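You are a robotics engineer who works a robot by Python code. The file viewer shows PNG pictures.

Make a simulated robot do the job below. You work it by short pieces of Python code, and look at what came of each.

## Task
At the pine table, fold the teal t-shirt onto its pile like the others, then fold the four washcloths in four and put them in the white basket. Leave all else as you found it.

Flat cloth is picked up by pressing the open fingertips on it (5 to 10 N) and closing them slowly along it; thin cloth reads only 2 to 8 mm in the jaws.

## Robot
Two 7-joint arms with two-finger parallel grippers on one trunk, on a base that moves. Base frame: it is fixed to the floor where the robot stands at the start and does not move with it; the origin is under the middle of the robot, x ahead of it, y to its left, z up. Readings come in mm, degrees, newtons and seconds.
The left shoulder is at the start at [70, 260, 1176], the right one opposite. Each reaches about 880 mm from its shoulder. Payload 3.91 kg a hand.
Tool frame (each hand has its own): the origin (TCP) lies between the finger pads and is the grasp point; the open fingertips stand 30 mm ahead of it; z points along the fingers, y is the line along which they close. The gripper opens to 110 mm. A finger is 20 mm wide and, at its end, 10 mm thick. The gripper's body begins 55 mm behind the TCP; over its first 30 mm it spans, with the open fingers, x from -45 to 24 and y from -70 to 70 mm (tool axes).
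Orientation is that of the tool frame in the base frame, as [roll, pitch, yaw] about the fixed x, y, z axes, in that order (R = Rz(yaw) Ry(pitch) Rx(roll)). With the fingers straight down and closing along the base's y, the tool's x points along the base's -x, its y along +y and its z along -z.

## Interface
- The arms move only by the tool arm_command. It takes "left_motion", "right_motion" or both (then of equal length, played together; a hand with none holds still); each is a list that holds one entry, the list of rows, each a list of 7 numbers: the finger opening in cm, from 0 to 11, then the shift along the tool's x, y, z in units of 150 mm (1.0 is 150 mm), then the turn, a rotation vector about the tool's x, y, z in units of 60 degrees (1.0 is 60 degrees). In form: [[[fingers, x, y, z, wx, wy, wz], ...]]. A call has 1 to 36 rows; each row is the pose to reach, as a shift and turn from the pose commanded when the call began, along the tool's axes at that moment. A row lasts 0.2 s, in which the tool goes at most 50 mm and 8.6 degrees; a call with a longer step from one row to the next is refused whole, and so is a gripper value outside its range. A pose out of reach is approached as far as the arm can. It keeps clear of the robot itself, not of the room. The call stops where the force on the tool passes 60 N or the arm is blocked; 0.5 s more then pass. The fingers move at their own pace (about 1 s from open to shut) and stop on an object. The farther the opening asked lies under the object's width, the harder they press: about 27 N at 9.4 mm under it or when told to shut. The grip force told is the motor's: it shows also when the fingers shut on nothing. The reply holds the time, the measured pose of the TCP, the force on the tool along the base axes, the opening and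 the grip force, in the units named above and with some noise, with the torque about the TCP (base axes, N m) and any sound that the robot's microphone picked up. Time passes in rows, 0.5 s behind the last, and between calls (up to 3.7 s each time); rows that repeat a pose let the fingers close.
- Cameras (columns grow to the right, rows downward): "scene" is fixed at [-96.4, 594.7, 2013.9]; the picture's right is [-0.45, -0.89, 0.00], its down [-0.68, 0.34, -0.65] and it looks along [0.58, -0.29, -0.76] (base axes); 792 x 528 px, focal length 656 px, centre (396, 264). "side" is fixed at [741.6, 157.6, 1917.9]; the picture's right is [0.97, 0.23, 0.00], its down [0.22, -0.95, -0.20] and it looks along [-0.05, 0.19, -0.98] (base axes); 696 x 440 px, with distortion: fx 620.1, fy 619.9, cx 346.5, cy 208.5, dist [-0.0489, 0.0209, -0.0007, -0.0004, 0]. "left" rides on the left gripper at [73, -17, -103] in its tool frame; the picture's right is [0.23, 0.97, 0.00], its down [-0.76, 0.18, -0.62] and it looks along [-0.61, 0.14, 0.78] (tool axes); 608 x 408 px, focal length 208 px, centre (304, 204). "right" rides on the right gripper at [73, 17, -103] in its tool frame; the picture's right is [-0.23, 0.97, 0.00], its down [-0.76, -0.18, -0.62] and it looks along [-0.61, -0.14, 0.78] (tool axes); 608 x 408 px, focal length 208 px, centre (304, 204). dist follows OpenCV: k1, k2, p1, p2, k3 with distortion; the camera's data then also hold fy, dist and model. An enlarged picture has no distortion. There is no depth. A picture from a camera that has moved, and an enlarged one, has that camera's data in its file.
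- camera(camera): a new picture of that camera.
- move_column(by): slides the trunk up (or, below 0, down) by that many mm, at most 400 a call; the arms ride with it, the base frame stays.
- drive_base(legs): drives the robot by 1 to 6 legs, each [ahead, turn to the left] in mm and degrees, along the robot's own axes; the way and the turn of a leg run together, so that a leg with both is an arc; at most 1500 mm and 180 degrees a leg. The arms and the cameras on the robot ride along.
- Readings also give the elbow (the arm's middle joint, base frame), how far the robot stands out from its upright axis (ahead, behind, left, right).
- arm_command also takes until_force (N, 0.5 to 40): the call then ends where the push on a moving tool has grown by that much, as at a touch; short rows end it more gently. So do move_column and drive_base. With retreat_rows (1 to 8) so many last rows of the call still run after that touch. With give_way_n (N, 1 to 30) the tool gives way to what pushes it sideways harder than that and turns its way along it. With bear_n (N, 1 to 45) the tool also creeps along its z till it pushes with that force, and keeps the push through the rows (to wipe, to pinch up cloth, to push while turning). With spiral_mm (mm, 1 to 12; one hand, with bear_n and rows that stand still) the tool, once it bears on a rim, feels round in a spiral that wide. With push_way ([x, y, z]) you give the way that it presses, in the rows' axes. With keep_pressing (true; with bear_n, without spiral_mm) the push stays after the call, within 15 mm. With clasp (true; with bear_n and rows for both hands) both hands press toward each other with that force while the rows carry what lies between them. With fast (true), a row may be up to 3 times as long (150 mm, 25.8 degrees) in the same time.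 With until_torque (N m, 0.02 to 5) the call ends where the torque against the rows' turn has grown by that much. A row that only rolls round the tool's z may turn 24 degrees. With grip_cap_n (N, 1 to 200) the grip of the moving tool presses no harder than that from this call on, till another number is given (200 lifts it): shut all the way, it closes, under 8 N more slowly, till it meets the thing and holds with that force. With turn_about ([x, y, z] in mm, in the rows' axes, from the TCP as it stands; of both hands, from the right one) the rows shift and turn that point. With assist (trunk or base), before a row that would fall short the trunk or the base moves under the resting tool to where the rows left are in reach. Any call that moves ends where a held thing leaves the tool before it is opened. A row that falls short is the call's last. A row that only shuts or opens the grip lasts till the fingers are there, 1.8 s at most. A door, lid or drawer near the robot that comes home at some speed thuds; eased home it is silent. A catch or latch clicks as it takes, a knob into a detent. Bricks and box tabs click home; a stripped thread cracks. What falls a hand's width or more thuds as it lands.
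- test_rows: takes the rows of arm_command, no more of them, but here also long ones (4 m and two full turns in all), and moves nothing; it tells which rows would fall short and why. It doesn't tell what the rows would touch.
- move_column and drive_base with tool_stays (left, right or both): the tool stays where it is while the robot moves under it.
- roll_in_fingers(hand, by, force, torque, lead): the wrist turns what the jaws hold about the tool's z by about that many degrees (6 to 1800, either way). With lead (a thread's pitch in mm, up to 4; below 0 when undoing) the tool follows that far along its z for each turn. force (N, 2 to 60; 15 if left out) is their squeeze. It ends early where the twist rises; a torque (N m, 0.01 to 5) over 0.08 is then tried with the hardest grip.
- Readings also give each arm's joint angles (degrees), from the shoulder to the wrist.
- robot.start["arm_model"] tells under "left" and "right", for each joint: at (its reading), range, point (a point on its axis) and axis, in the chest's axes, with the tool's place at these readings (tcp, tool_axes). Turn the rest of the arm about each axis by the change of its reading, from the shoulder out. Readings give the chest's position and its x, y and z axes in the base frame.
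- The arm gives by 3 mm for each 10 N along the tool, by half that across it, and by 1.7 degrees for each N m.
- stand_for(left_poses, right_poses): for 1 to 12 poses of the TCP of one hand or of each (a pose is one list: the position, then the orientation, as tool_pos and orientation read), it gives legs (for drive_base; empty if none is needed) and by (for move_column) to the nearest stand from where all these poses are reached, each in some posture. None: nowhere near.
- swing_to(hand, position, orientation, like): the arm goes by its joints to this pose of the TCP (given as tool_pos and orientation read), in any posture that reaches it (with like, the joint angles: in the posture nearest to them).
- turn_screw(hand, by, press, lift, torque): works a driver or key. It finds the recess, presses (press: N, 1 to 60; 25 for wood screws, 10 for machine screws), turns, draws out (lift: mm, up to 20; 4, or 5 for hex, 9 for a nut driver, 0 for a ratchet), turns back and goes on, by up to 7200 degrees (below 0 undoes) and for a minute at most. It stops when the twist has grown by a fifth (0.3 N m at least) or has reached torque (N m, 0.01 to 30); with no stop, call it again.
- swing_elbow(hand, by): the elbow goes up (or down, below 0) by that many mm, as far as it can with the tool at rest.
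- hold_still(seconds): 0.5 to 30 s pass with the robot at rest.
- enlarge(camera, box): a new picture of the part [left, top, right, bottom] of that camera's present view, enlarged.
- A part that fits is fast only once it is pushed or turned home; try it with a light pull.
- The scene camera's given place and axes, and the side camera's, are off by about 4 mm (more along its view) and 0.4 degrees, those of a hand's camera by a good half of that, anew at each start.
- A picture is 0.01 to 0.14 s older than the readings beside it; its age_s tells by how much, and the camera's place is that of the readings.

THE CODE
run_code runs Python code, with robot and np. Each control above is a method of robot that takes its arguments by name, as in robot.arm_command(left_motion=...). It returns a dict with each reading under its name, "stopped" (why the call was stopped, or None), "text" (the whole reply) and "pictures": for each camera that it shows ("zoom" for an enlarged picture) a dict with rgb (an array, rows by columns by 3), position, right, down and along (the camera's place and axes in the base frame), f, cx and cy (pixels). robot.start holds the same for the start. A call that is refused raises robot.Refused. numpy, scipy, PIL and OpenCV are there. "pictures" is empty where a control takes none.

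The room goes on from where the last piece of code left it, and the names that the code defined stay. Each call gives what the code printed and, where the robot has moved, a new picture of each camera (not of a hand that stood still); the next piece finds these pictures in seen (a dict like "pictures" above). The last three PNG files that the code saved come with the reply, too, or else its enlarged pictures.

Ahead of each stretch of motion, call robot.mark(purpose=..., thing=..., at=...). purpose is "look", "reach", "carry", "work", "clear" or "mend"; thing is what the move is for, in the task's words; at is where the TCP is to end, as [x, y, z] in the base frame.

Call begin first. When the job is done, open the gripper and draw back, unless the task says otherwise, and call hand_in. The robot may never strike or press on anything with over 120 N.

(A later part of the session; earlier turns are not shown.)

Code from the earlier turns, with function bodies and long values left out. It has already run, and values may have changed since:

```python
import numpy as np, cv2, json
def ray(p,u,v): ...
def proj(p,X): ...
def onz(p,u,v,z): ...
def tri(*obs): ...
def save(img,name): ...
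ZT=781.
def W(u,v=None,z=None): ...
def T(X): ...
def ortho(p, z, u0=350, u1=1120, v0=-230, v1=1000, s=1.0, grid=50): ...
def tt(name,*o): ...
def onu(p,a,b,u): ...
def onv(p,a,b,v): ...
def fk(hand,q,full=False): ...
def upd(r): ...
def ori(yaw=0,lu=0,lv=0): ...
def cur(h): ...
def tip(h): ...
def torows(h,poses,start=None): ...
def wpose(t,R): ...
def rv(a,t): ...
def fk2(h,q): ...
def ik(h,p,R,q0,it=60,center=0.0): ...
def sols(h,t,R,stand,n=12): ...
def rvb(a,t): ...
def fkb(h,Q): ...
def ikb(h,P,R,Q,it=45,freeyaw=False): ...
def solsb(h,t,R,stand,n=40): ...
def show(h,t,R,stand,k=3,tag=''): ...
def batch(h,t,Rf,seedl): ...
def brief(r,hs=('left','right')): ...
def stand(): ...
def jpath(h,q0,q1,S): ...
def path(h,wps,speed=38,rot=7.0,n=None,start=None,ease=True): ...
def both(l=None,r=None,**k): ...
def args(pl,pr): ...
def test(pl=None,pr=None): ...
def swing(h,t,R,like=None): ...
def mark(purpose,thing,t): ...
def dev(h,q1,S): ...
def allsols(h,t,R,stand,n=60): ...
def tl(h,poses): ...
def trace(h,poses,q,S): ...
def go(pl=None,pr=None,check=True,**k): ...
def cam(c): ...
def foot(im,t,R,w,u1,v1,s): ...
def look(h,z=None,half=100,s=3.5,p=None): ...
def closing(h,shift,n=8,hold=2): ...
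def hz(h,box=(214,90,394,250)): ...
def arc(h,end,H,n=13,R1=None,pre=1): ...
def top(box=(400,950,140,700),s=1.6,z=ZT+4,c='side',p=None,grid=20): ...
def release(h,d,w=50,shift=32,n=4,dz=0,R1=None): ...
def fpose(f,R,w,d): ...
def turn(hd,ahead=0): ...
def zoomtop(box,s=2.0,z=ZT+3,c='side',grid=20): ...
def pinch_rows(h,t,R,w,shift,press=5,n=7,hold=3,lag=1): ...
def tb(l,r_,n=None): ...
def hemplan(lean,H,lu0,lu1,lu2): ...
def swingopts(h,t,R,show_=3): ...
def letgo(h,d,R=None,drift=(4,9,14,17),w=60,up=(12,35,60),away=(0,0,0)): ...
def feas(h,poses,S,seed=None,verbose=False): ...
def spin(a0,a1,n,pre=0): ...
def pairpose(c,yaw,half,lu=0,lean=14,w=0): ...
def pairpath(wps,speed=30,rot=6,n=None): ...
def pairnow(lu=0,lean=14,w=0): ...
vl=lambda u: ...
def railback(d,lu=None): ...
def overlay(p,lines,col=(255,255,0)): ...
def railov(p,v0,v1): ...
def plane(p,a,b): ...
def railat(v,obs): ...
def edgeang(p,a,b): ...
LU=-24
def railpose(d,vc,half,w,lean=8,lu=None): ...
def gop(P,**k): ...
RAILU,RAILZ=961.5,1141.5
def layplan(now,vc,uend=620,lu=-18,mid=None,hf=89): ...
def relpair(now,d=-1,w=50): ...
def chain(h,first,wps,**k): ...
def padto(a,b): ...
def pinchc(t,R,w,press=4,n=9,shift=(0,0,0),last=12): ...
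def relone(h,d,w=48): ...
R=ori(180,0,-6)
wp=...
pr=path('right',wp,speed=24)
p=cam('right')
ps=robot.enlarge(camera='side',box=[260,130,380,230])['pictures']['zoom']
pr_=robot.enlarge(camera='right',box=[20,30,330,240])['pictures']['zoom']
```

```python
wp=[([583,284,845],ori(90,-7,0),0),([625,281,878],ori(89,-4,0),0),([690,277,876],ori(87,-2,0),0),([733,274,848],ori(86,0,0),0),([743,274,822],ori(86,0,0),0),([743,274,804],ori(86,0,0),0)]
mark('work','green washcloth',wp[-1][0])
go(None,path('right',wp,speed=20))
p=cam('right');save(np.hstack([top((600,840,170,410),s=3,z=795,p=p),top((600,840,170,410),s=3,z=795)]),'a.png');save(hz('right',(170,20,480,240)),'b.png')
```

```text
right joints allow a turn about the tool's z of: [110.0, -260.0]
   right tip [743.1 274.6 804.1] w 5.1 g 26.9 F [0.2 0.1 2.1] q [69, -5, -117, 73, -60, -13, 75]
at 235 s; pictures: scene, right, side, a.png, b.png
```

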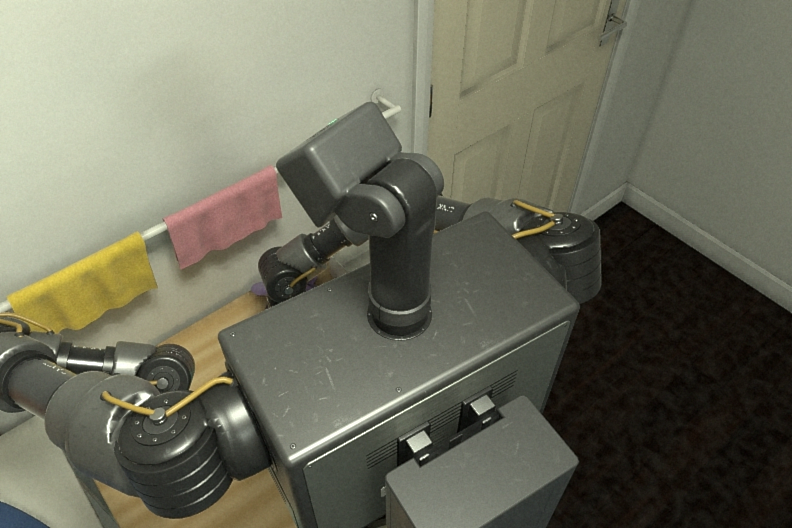

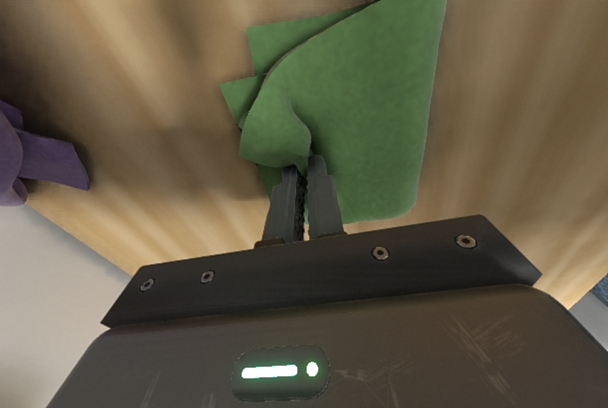

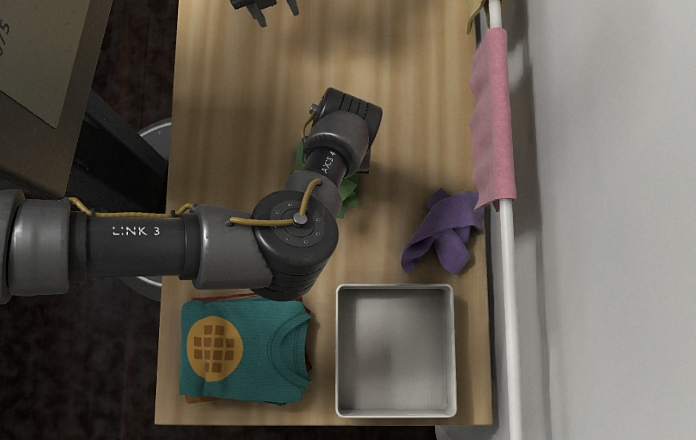

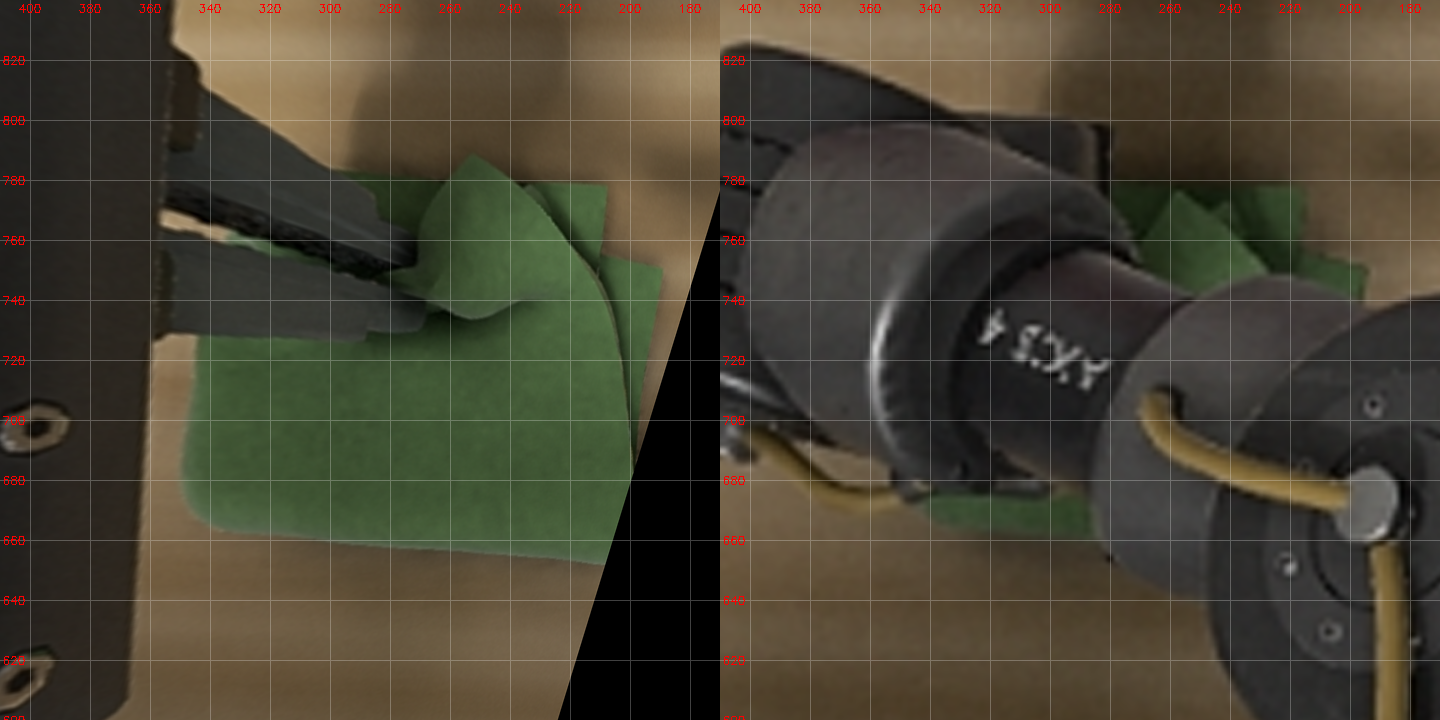

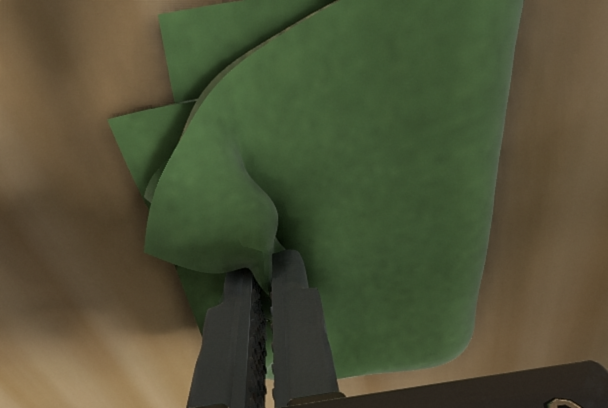

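```python
save(top(box=(400,1020,-180,720),s=1.3),'a.png')
save(cam('right')['rgb'],'b.png')
save(cam('scene')['rgb'],'c.png')
```

```text
at 235 s; pictures: a.png, b.png, c.png
```

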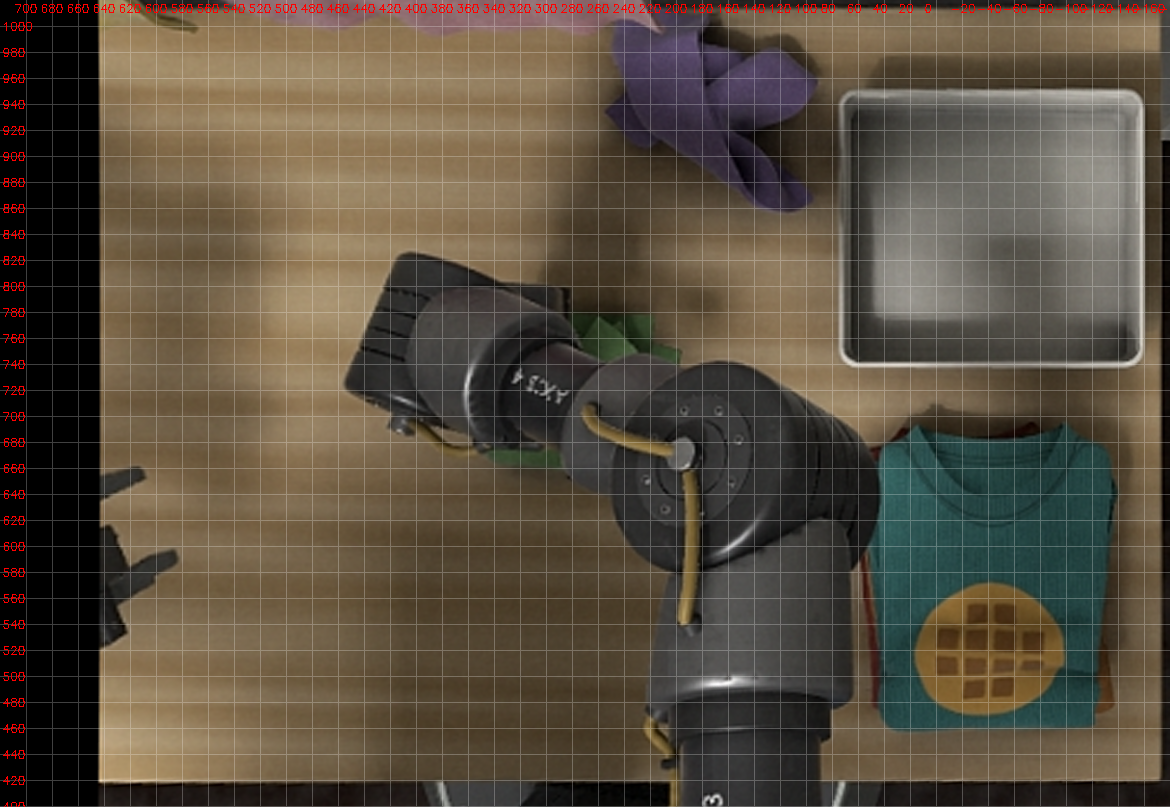

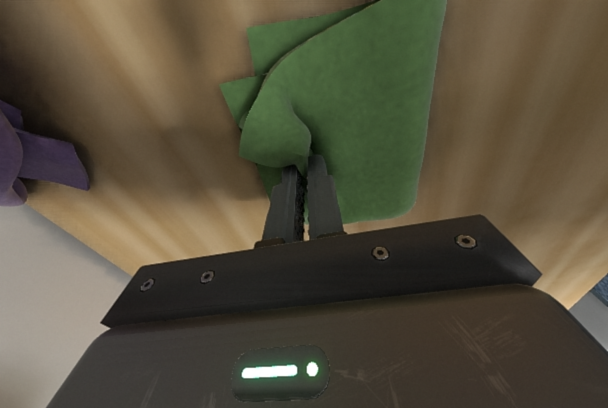

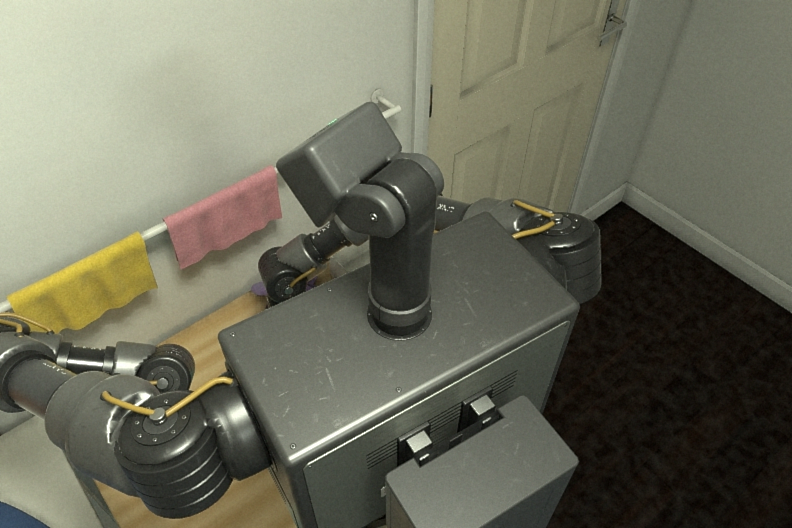

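```python
t=tip('right');R=cur('right')[1]
d=np.array([1.,0,0])
P=[(t+d*a+[0,0,b],R,w) for a,b,w in [(2,2,0),(5,3,14),(10,3,24),(15,3,34),(20,4,44),(22,8,50),(22,25,54),(18,50,60),(10,70,66)]]
mark('clear','green washcloth',P[-1][0])
go(None,P)
save(look('right',z=ZT+10,half=130,s=3),'a.png')
```

```text
right joints allow a turn about the tool's z of: [100.0, -270.0]
   right tip [753.3 273.3 874.1] w 66.0 g 0.0 F [-0.  -0.2  0.2] q [77, -4, -113, 82, -67, -10, 82]
at 237 s; pictures: scene, right, side, a.png
```

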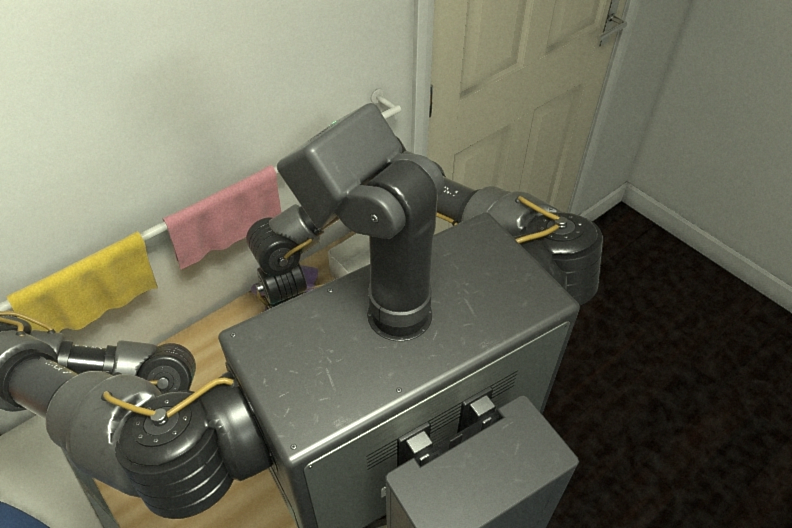

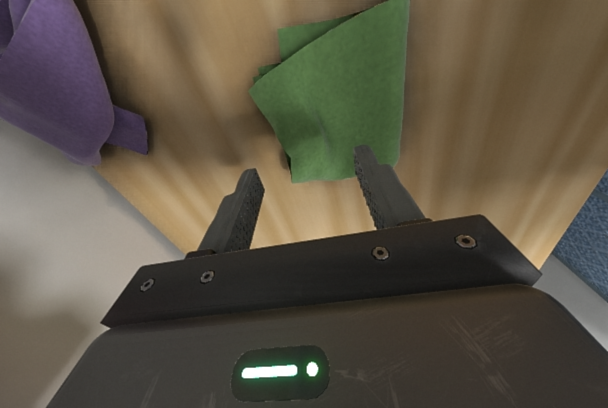

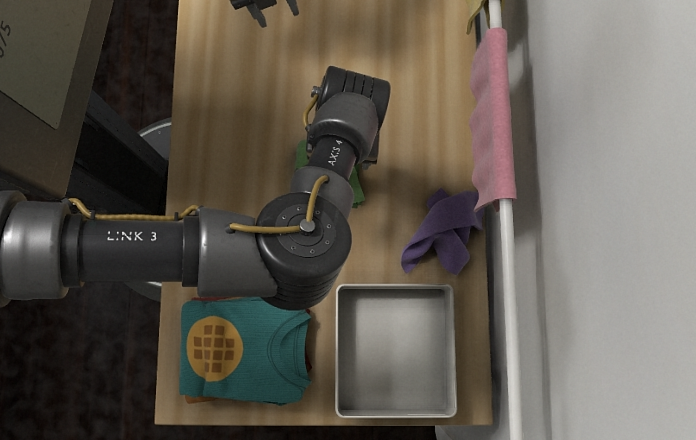

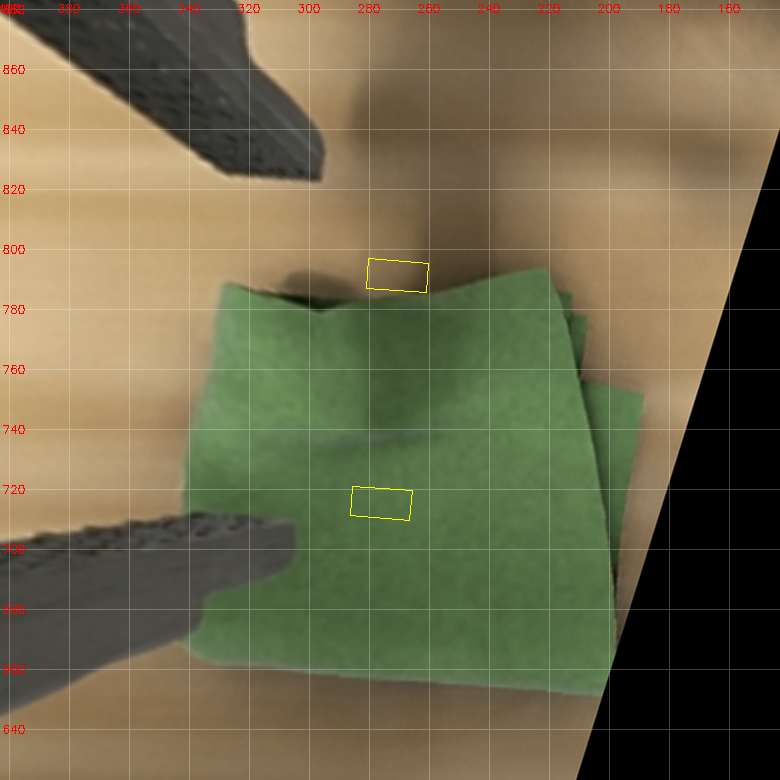

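```python
pz=robot.enlarge(camera='right',box=[230,0,430,200])['pictures']['zoom'];save(pz['rgb'],'a.png')
pl=cam('left');save(pl['rgb'],'b.png')
q=proj(pl,W(np.array([720,270,790.])));print(q)
ps=robot.enlarge(camera='side',box=[270,110,400,230])['pictures']['zoom'];save(ps['rgb'],'c.png')
```

```text
[267.58664829 236.4844343 ]
at 237 s; pictures: a.png, b.png, c.png
```

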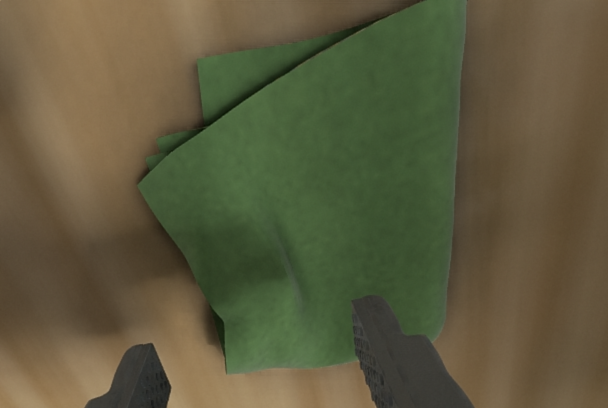

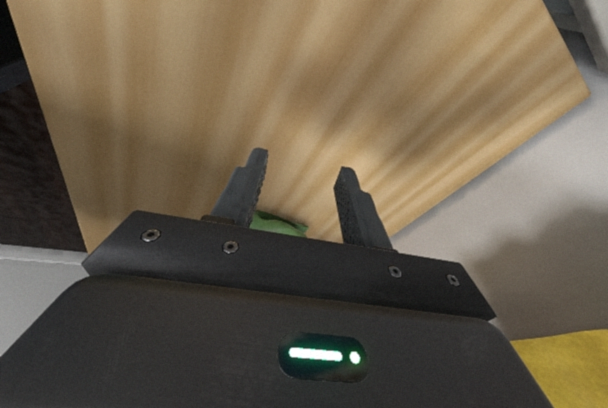

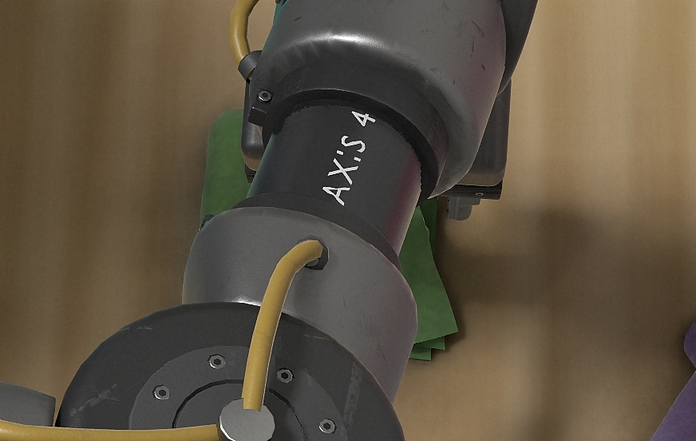

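```python
R=ori(87,0,0);t=np.array([718,271,801.])
mark('reach','green washcloth',t)
go(None,path('right',[([724,271,835],R,90),(t,R,90)],speed=24,start=(*cur('right'),66)))
r=go(None,pinchc(t,R,90,press=4,n=11,last=20),bear_n=8)
save(hz('right',(204,40,404,220)),'a.png')
```

```text
right joints allow a turn about the tool's z of: [110.0, -260.0]
   right tip [718.  271.5 801. ] w 89.7 g 0.0 F [ 0.1 -0.   1.4] q [69, -4, -117, 79, -61, -16, 78]
   right joints allow a turn about the tool's z of: [110.0, -260.0]
   right tip [719.2 271.9 794.8] w 22.5 g 24.9 F [ 0.9 -0.1  8.9] q [68, -4, -117, 78, -60, -17, 77]
at 246 s; pictures: scene, right, side, a.png
```

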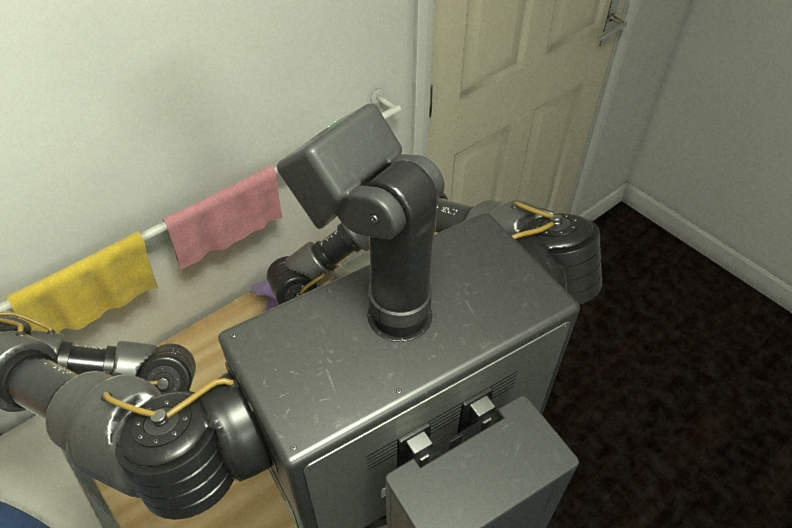

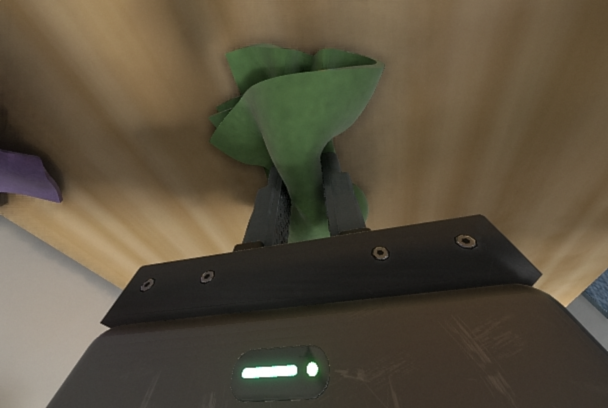

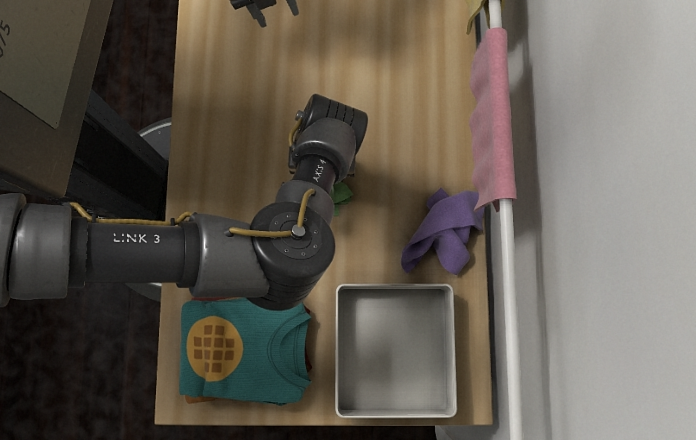

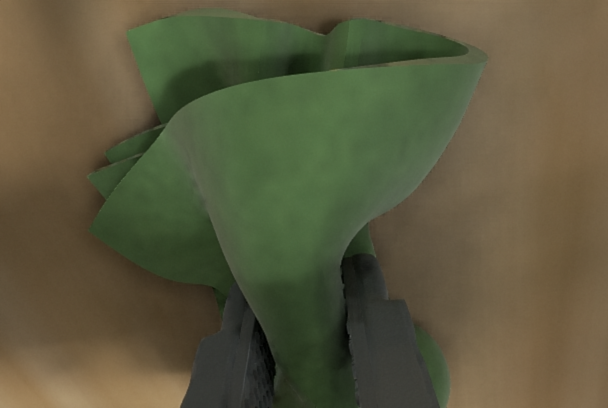

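```python
R=ori(87,0,0)
mark('carry','green washcloth',[838,-43,800])
go(None,path('right',[([722,266,865],R,0),([775,150,938],R,0),([832,-15,932],R,0),([838,-43,872],R,0)],speed=32))
save(hz('right',(184,20,424,240)),'a.png')
save(top(box=(700,980,-190,100),s=2.5,z=830),'b.png')
```

```text
right joints allow a turn about the tool's z of: [150.0, -220.0]
   right tip [838.1 -43.5 867.9] w 21.6 g 22.2 F [ 0.2  0.1 -0.2] q [80, 26, -118, 68, -58, 3, 39]
at 251 s; pictures: scene, right, side, a.png, b.png
```

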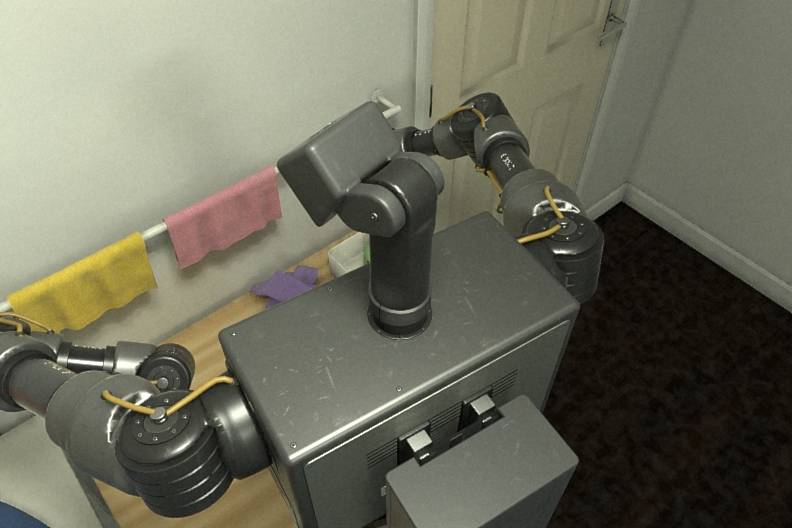

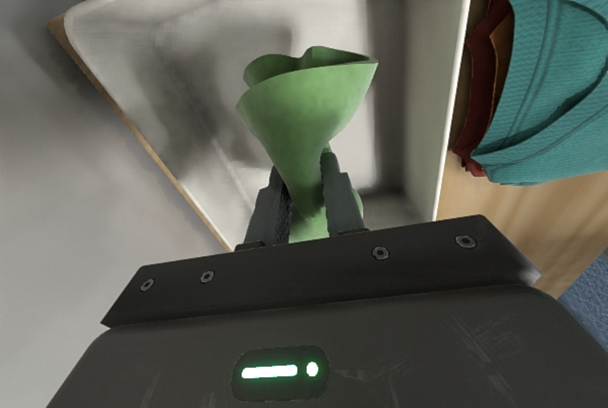

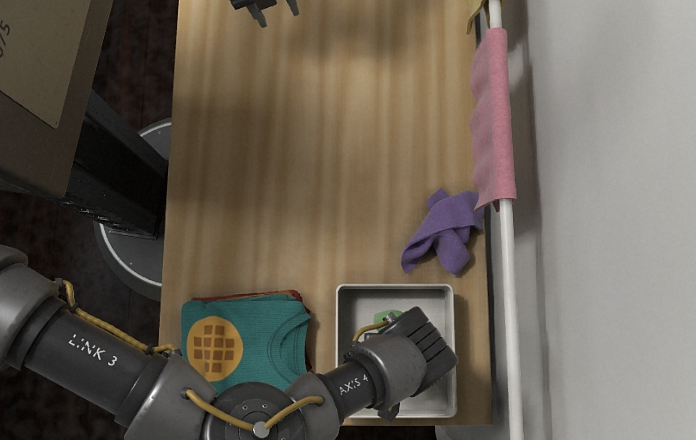

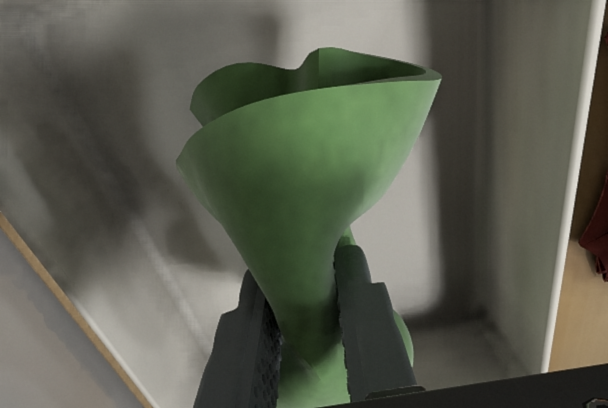

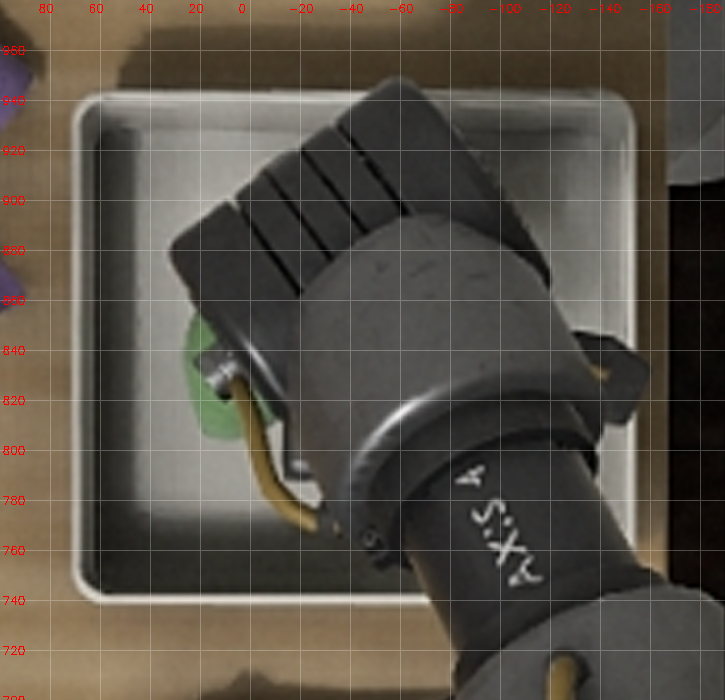

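```python
R=ori(87,0,0)
go(None,path('right',[([862,-43,850],R,0),([852,-43,826],R,0),([828,-43,808],R,0)],speed=14))
save(hz('right',(184,20,424,240)),'a.png')
```

```text
right joints allow a turn about the tool's z of: [360.0, -220.0]
   right tip [828.  -43.4 808.5] w 21.6 g 22.5 F [0.2 0.1 0.8] q [73, 24, -118, 61, -52, 2, 36]
at 253 s; pictures: scene, right, side, a.png
```

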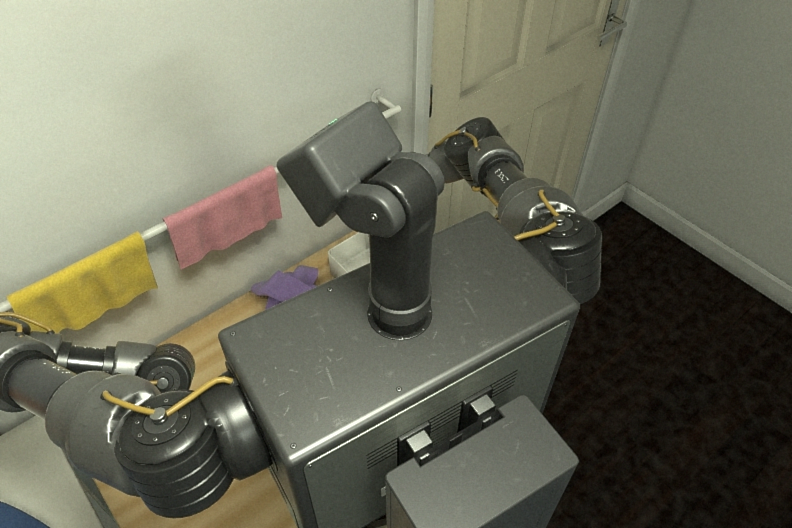

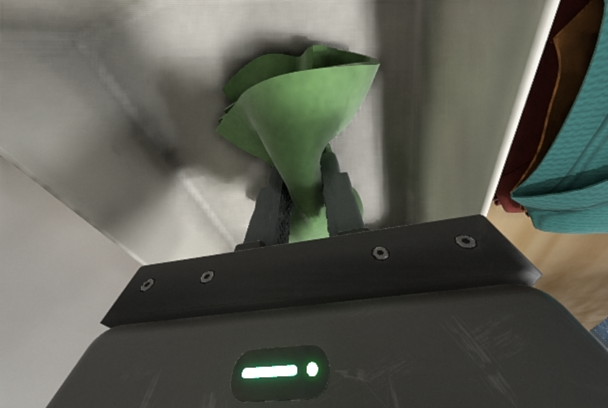

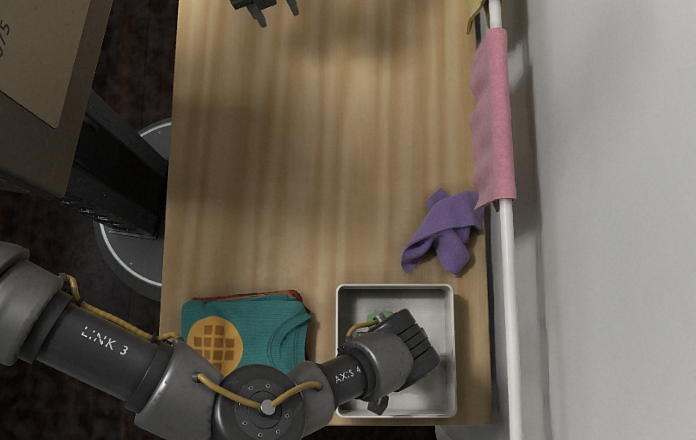

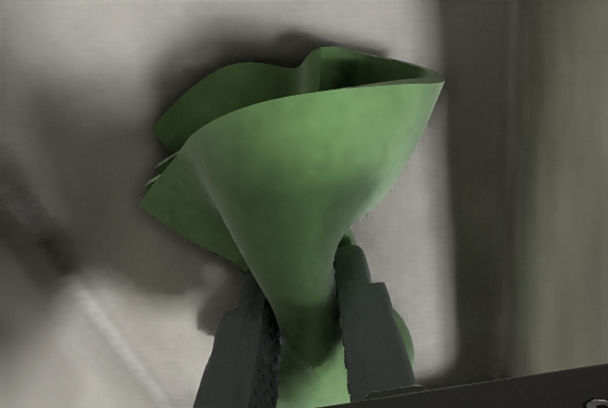

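```python
R=ori(87,0,0)
P=[([827,-43,803],R,0),([827,-43,801],R,26)]+[([827+i*.5,-43,801],R,w) for i,w in enumerate([36,48,60,72,84,94,98])]+[([830,-43,808],R,98),([830,-43,830],R,98),([830,-43,862],R,94),([828,-38,888],R,90)]
mark('clear','green washcloth',P[-1][0])
go(None,P)
save(look('right',z=796,half=120,s=3.2),'a.png')
save(hz('right',(204,0,444,220)),'b.png')
```

```text
right joints allow a turn about the tool's z of: [140.0, -230.0]
   right tip [827.8 -38.  887.7] w 89.4 g 0.0 F [-0.1  0.4 -0.1] q [82, 29, -116, 75, -59, 1, 42]
at 257 s; pictures: scene, right, side, a.png, b.png
```

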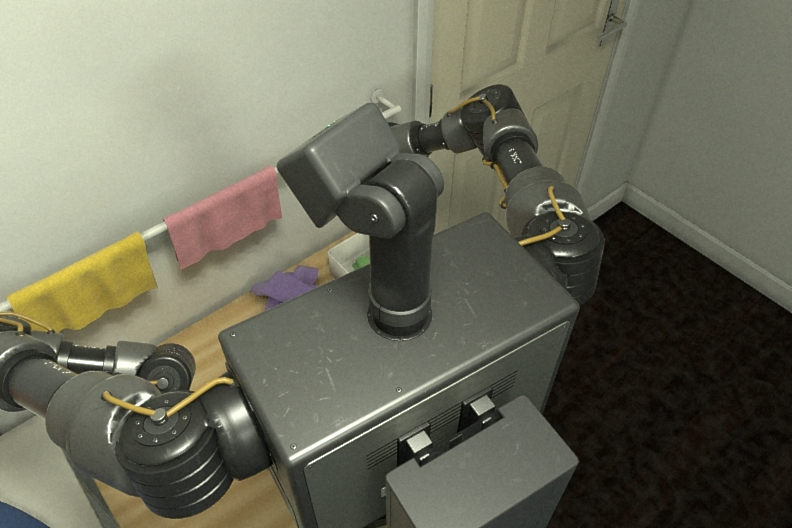

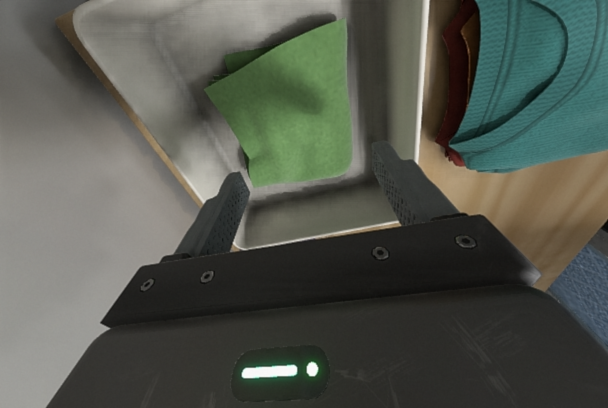

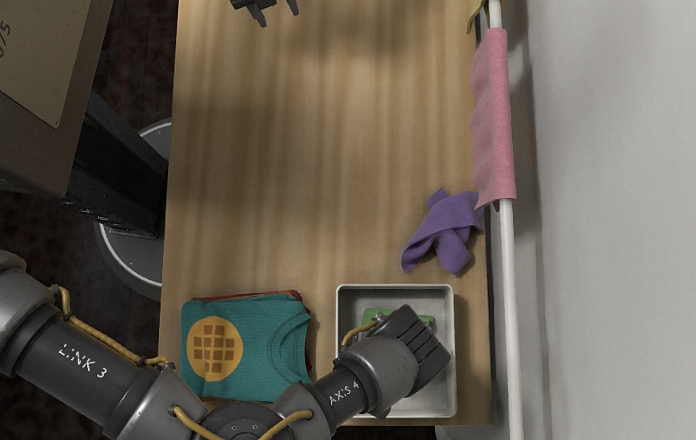

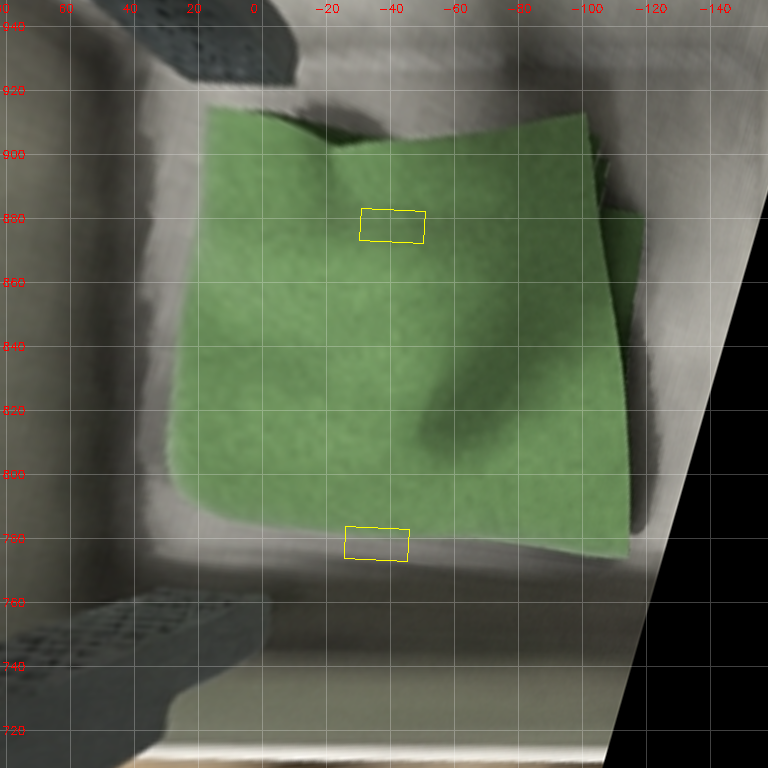

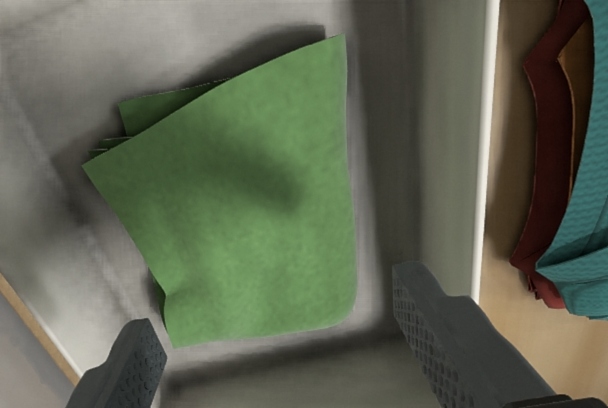

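```python
ps=cam('side')
save(ortho(ps,RAILZ+8,880,1030,100,450,3,20),'a.png')
pz=robot.enlarge(camera='scene',box=[140,140,320,290])['pictures']['zoom'];save(railov(pz,153,385),'b.png')
print(stand(),LU)
vc=268
L,Rr=railpose(52,vc,88,48)
print(L[0],Rr[0])
wl=[([720,470,1080],ori(278,-8,8),50),([850,385,1215],ori(270,-20,8),48),L]
wr=[([815,20,1010],ori(88,-6,-3),70),([850,140,1205],ori(90,-20,-8),50),Rr]
pl=path('left',wl,start=(*cur('left'),50));pr=path('right',wr,start=(*cur('right'),90));n=max(len(pl),len(pr))
pl=path('left',wl,start=(*cur('left'),50),n=n);pr=path('right',wr,start=(*cur('right'),90),n=n)
test(pl,pr)
```

```text
(np.float64(311.30190991452446), np.float64(335.78576635046534), 1362.5, np.float64(-8.7)) -24
[ 940.34969456  356.         1189.0043638 ] [ 940.34969456  180.         1189.0043638 ]
TEST 16 left hand would fall short: row 2, 3, 4, 5, 6, 7, 8 (row 2: joint 3, 4 at its end (1 is at the shoulder); short by 18.0 mm and 1.0 degrees; another posture of the arm reaches the last pose; with assist the robot looks for a place from which the rows are in reach)
at 257 s; pictures: scene, side, a.png, b.png
```

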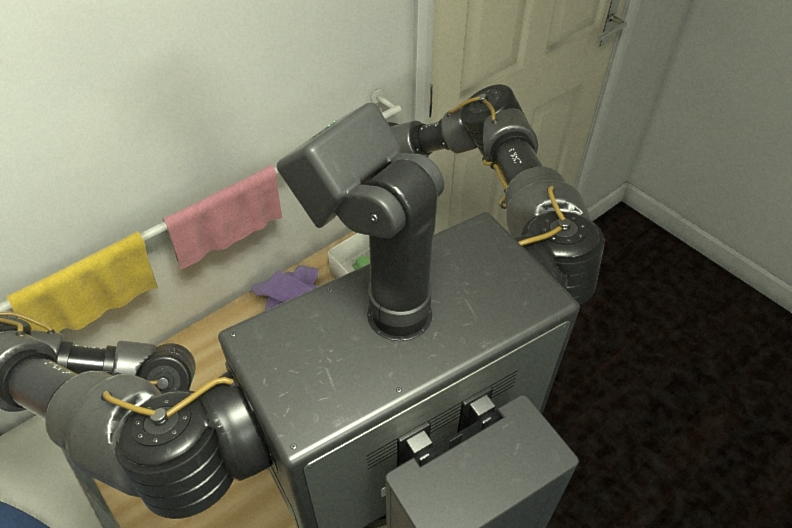

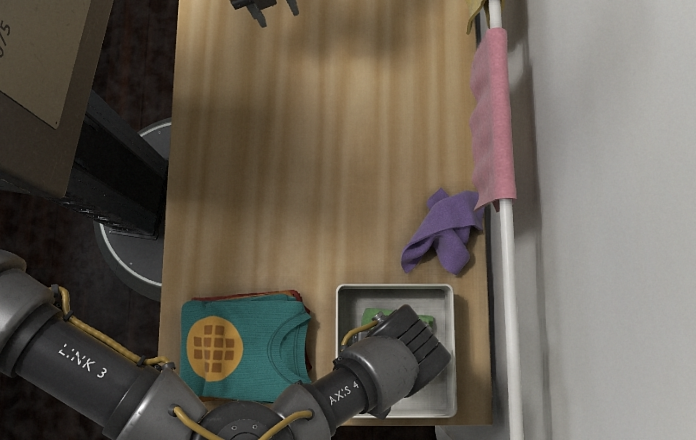

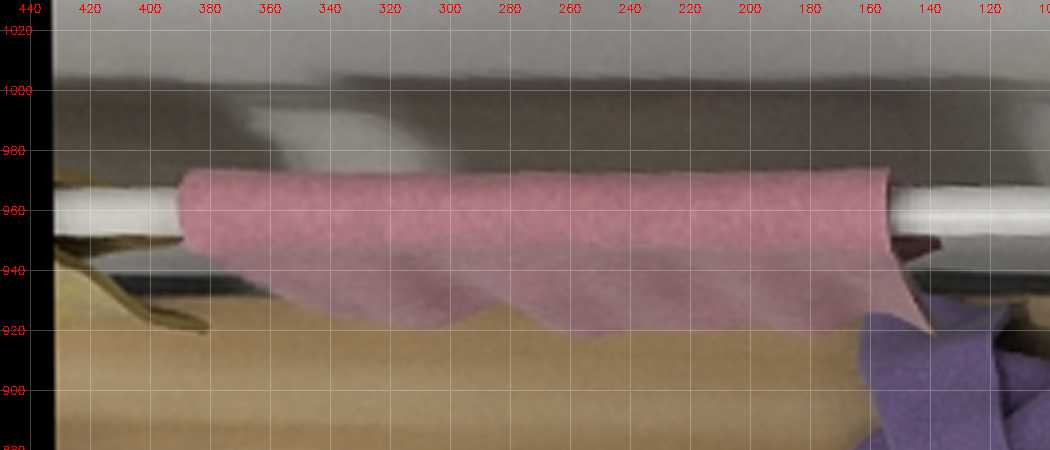

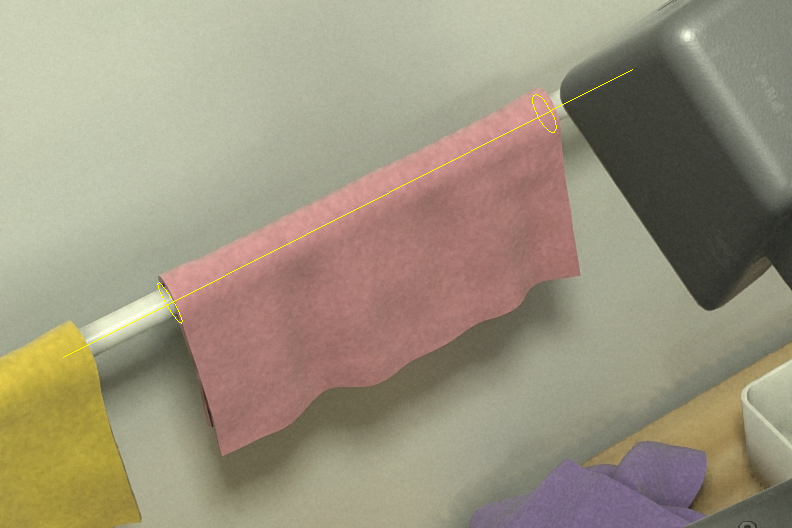

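```python
wl=[([765,475,945],ori(280,-6,8),50),([840,425,1080],ori(274,-15,8),48),([878,380,1205],ori(270,-22,8),48),L]
wr=[([820,10,985],ori(88,-6,-3),72),([845,90,1110],ori(89,-15,-6),56),([878,152,1205],ori(90,-22,-8),48),Rr]
pl=path('left',wl,start=(*cur('left'),50));pr=path('right',wr,start=(*cur('right'),90));n=max(len(pl),len(pr))
pl=path('left',wl,start=(*cur('left'),50),n=n);pr=path('right',wr,start=(*cur('right'),90),n=n)
mark('reach','pink washcloth',railback(-6)+[0,180,0])
go(pl,pr)
a=railov(cam('left'),150,386);b=railov(cam('right'),150,386);save(np.hstack([a,b]),'a.png')
```

```text
left joints allow a turn about the tool's z of: [270.0, -80.0] / right joints allow a turn about the tool's z of: [110.0, -260.0]
   left tip [ 940.8  355.9 1188.4] w 47.4 g 0.1 F [-0.2 -0.4 -0.3] q [114, 18, -109, 99, -67, -3, 90]
   right tip [ 942.2  179.2 1189.1] w 47.4 g 0.0 F [-0.1  0.2 -0.2] q [108, 14, -102, 86, -66, 0, 65]
at 261 s; pictures: scene, right, left, side, a.png
```

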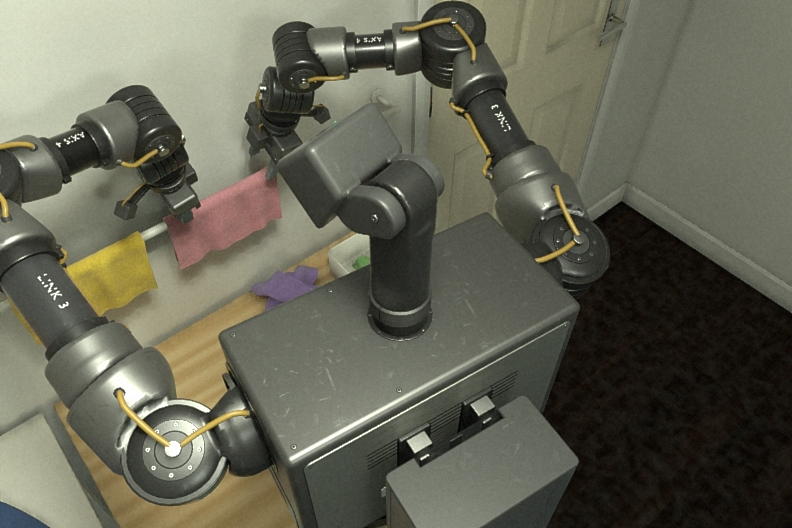

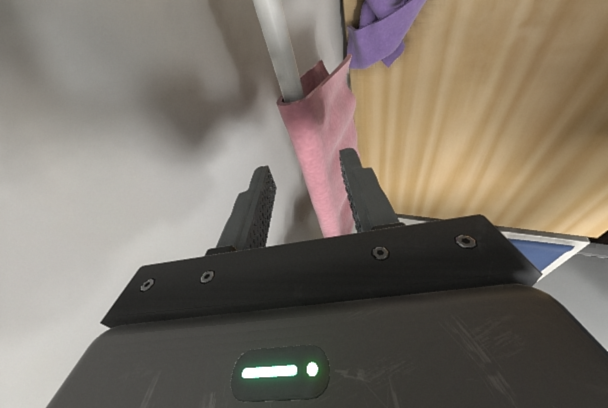

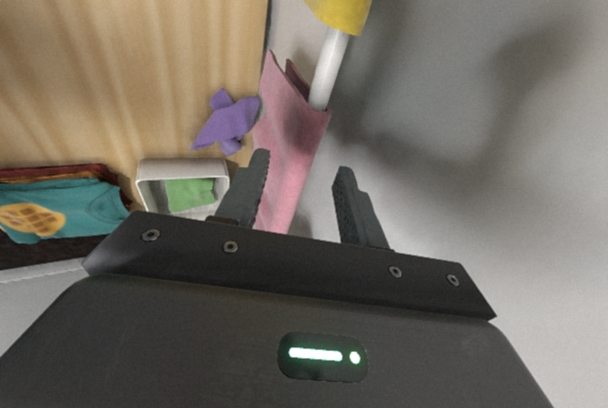

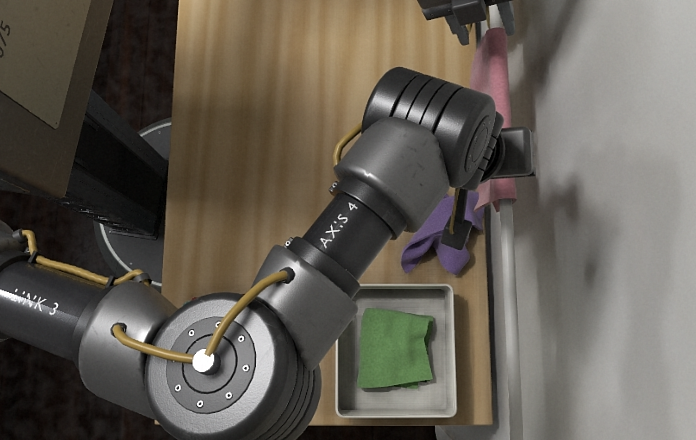

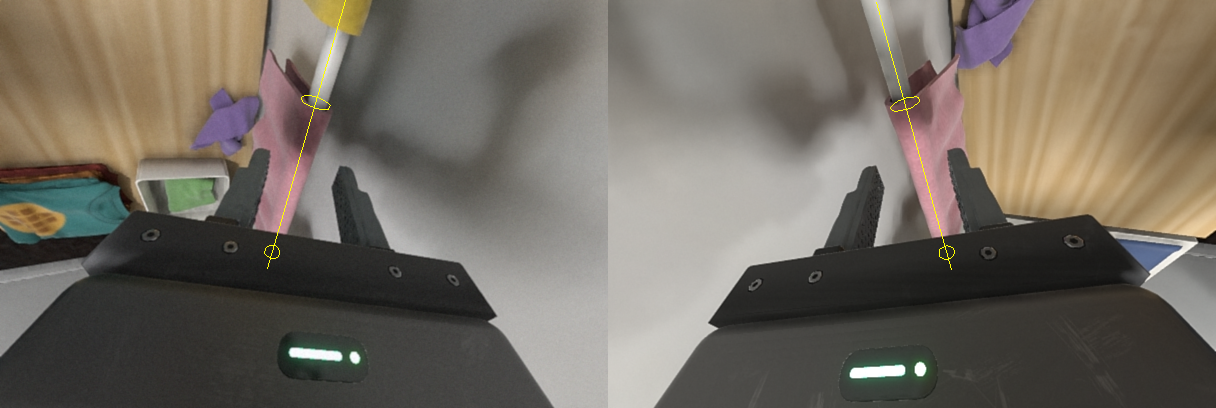

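```python
vc=267
gop([railpose(d,vc,88,w) for d,w in [(42,48),(26,44),(10,40),(-1,36),(-6,34)]])
gop([railpose(d,vc,88,0) for d in (-6,-6,-6,-3,1,5,9,14,20,26)],grip_cap_n=14)
save(np.hstack([hz('left',(214,30,394,230)),hz('right',(214,30,394,230))]),'a.png')
```

```text
left joints allow a turn about the tool's z of: [270.0, -90.0] / right joints allow a turn about the tool's z of: [120.0, -250.0]
   left tip [ 964.5  355.  1135.9] w 33.3 g 0.1 F [-0.1 -0.4  0. ] q [108, 17, -112, 94, -62, -7, 86]
   right tip [ 964.1  179.1 1136.7] w 35.4 g 0.1 F [ 0.   0.2 -0.3] q [102, 13, -104, 81, -62, -4, 61]
   left joints allow a turn about the tool's z of: [270.0, -90.0] / right joints allow a turn about the tool's z of: [110.0, -250.0]
   left tip [ 949.9  355.  1165.3] w 10.2 g 13.2 F [ 0.  -0.3 -0.4] q [112, 18, -110, 97, -65, -5, 88]
   right tip [ 950.9  179.1 1164.6] w 5.7 g 14.7 F [ 0.2  0.3 -0.1] q [106, 14, -104, 85, -64, -1, 64]
at 267 s; pictures: scene, right, left, side, a.png
```

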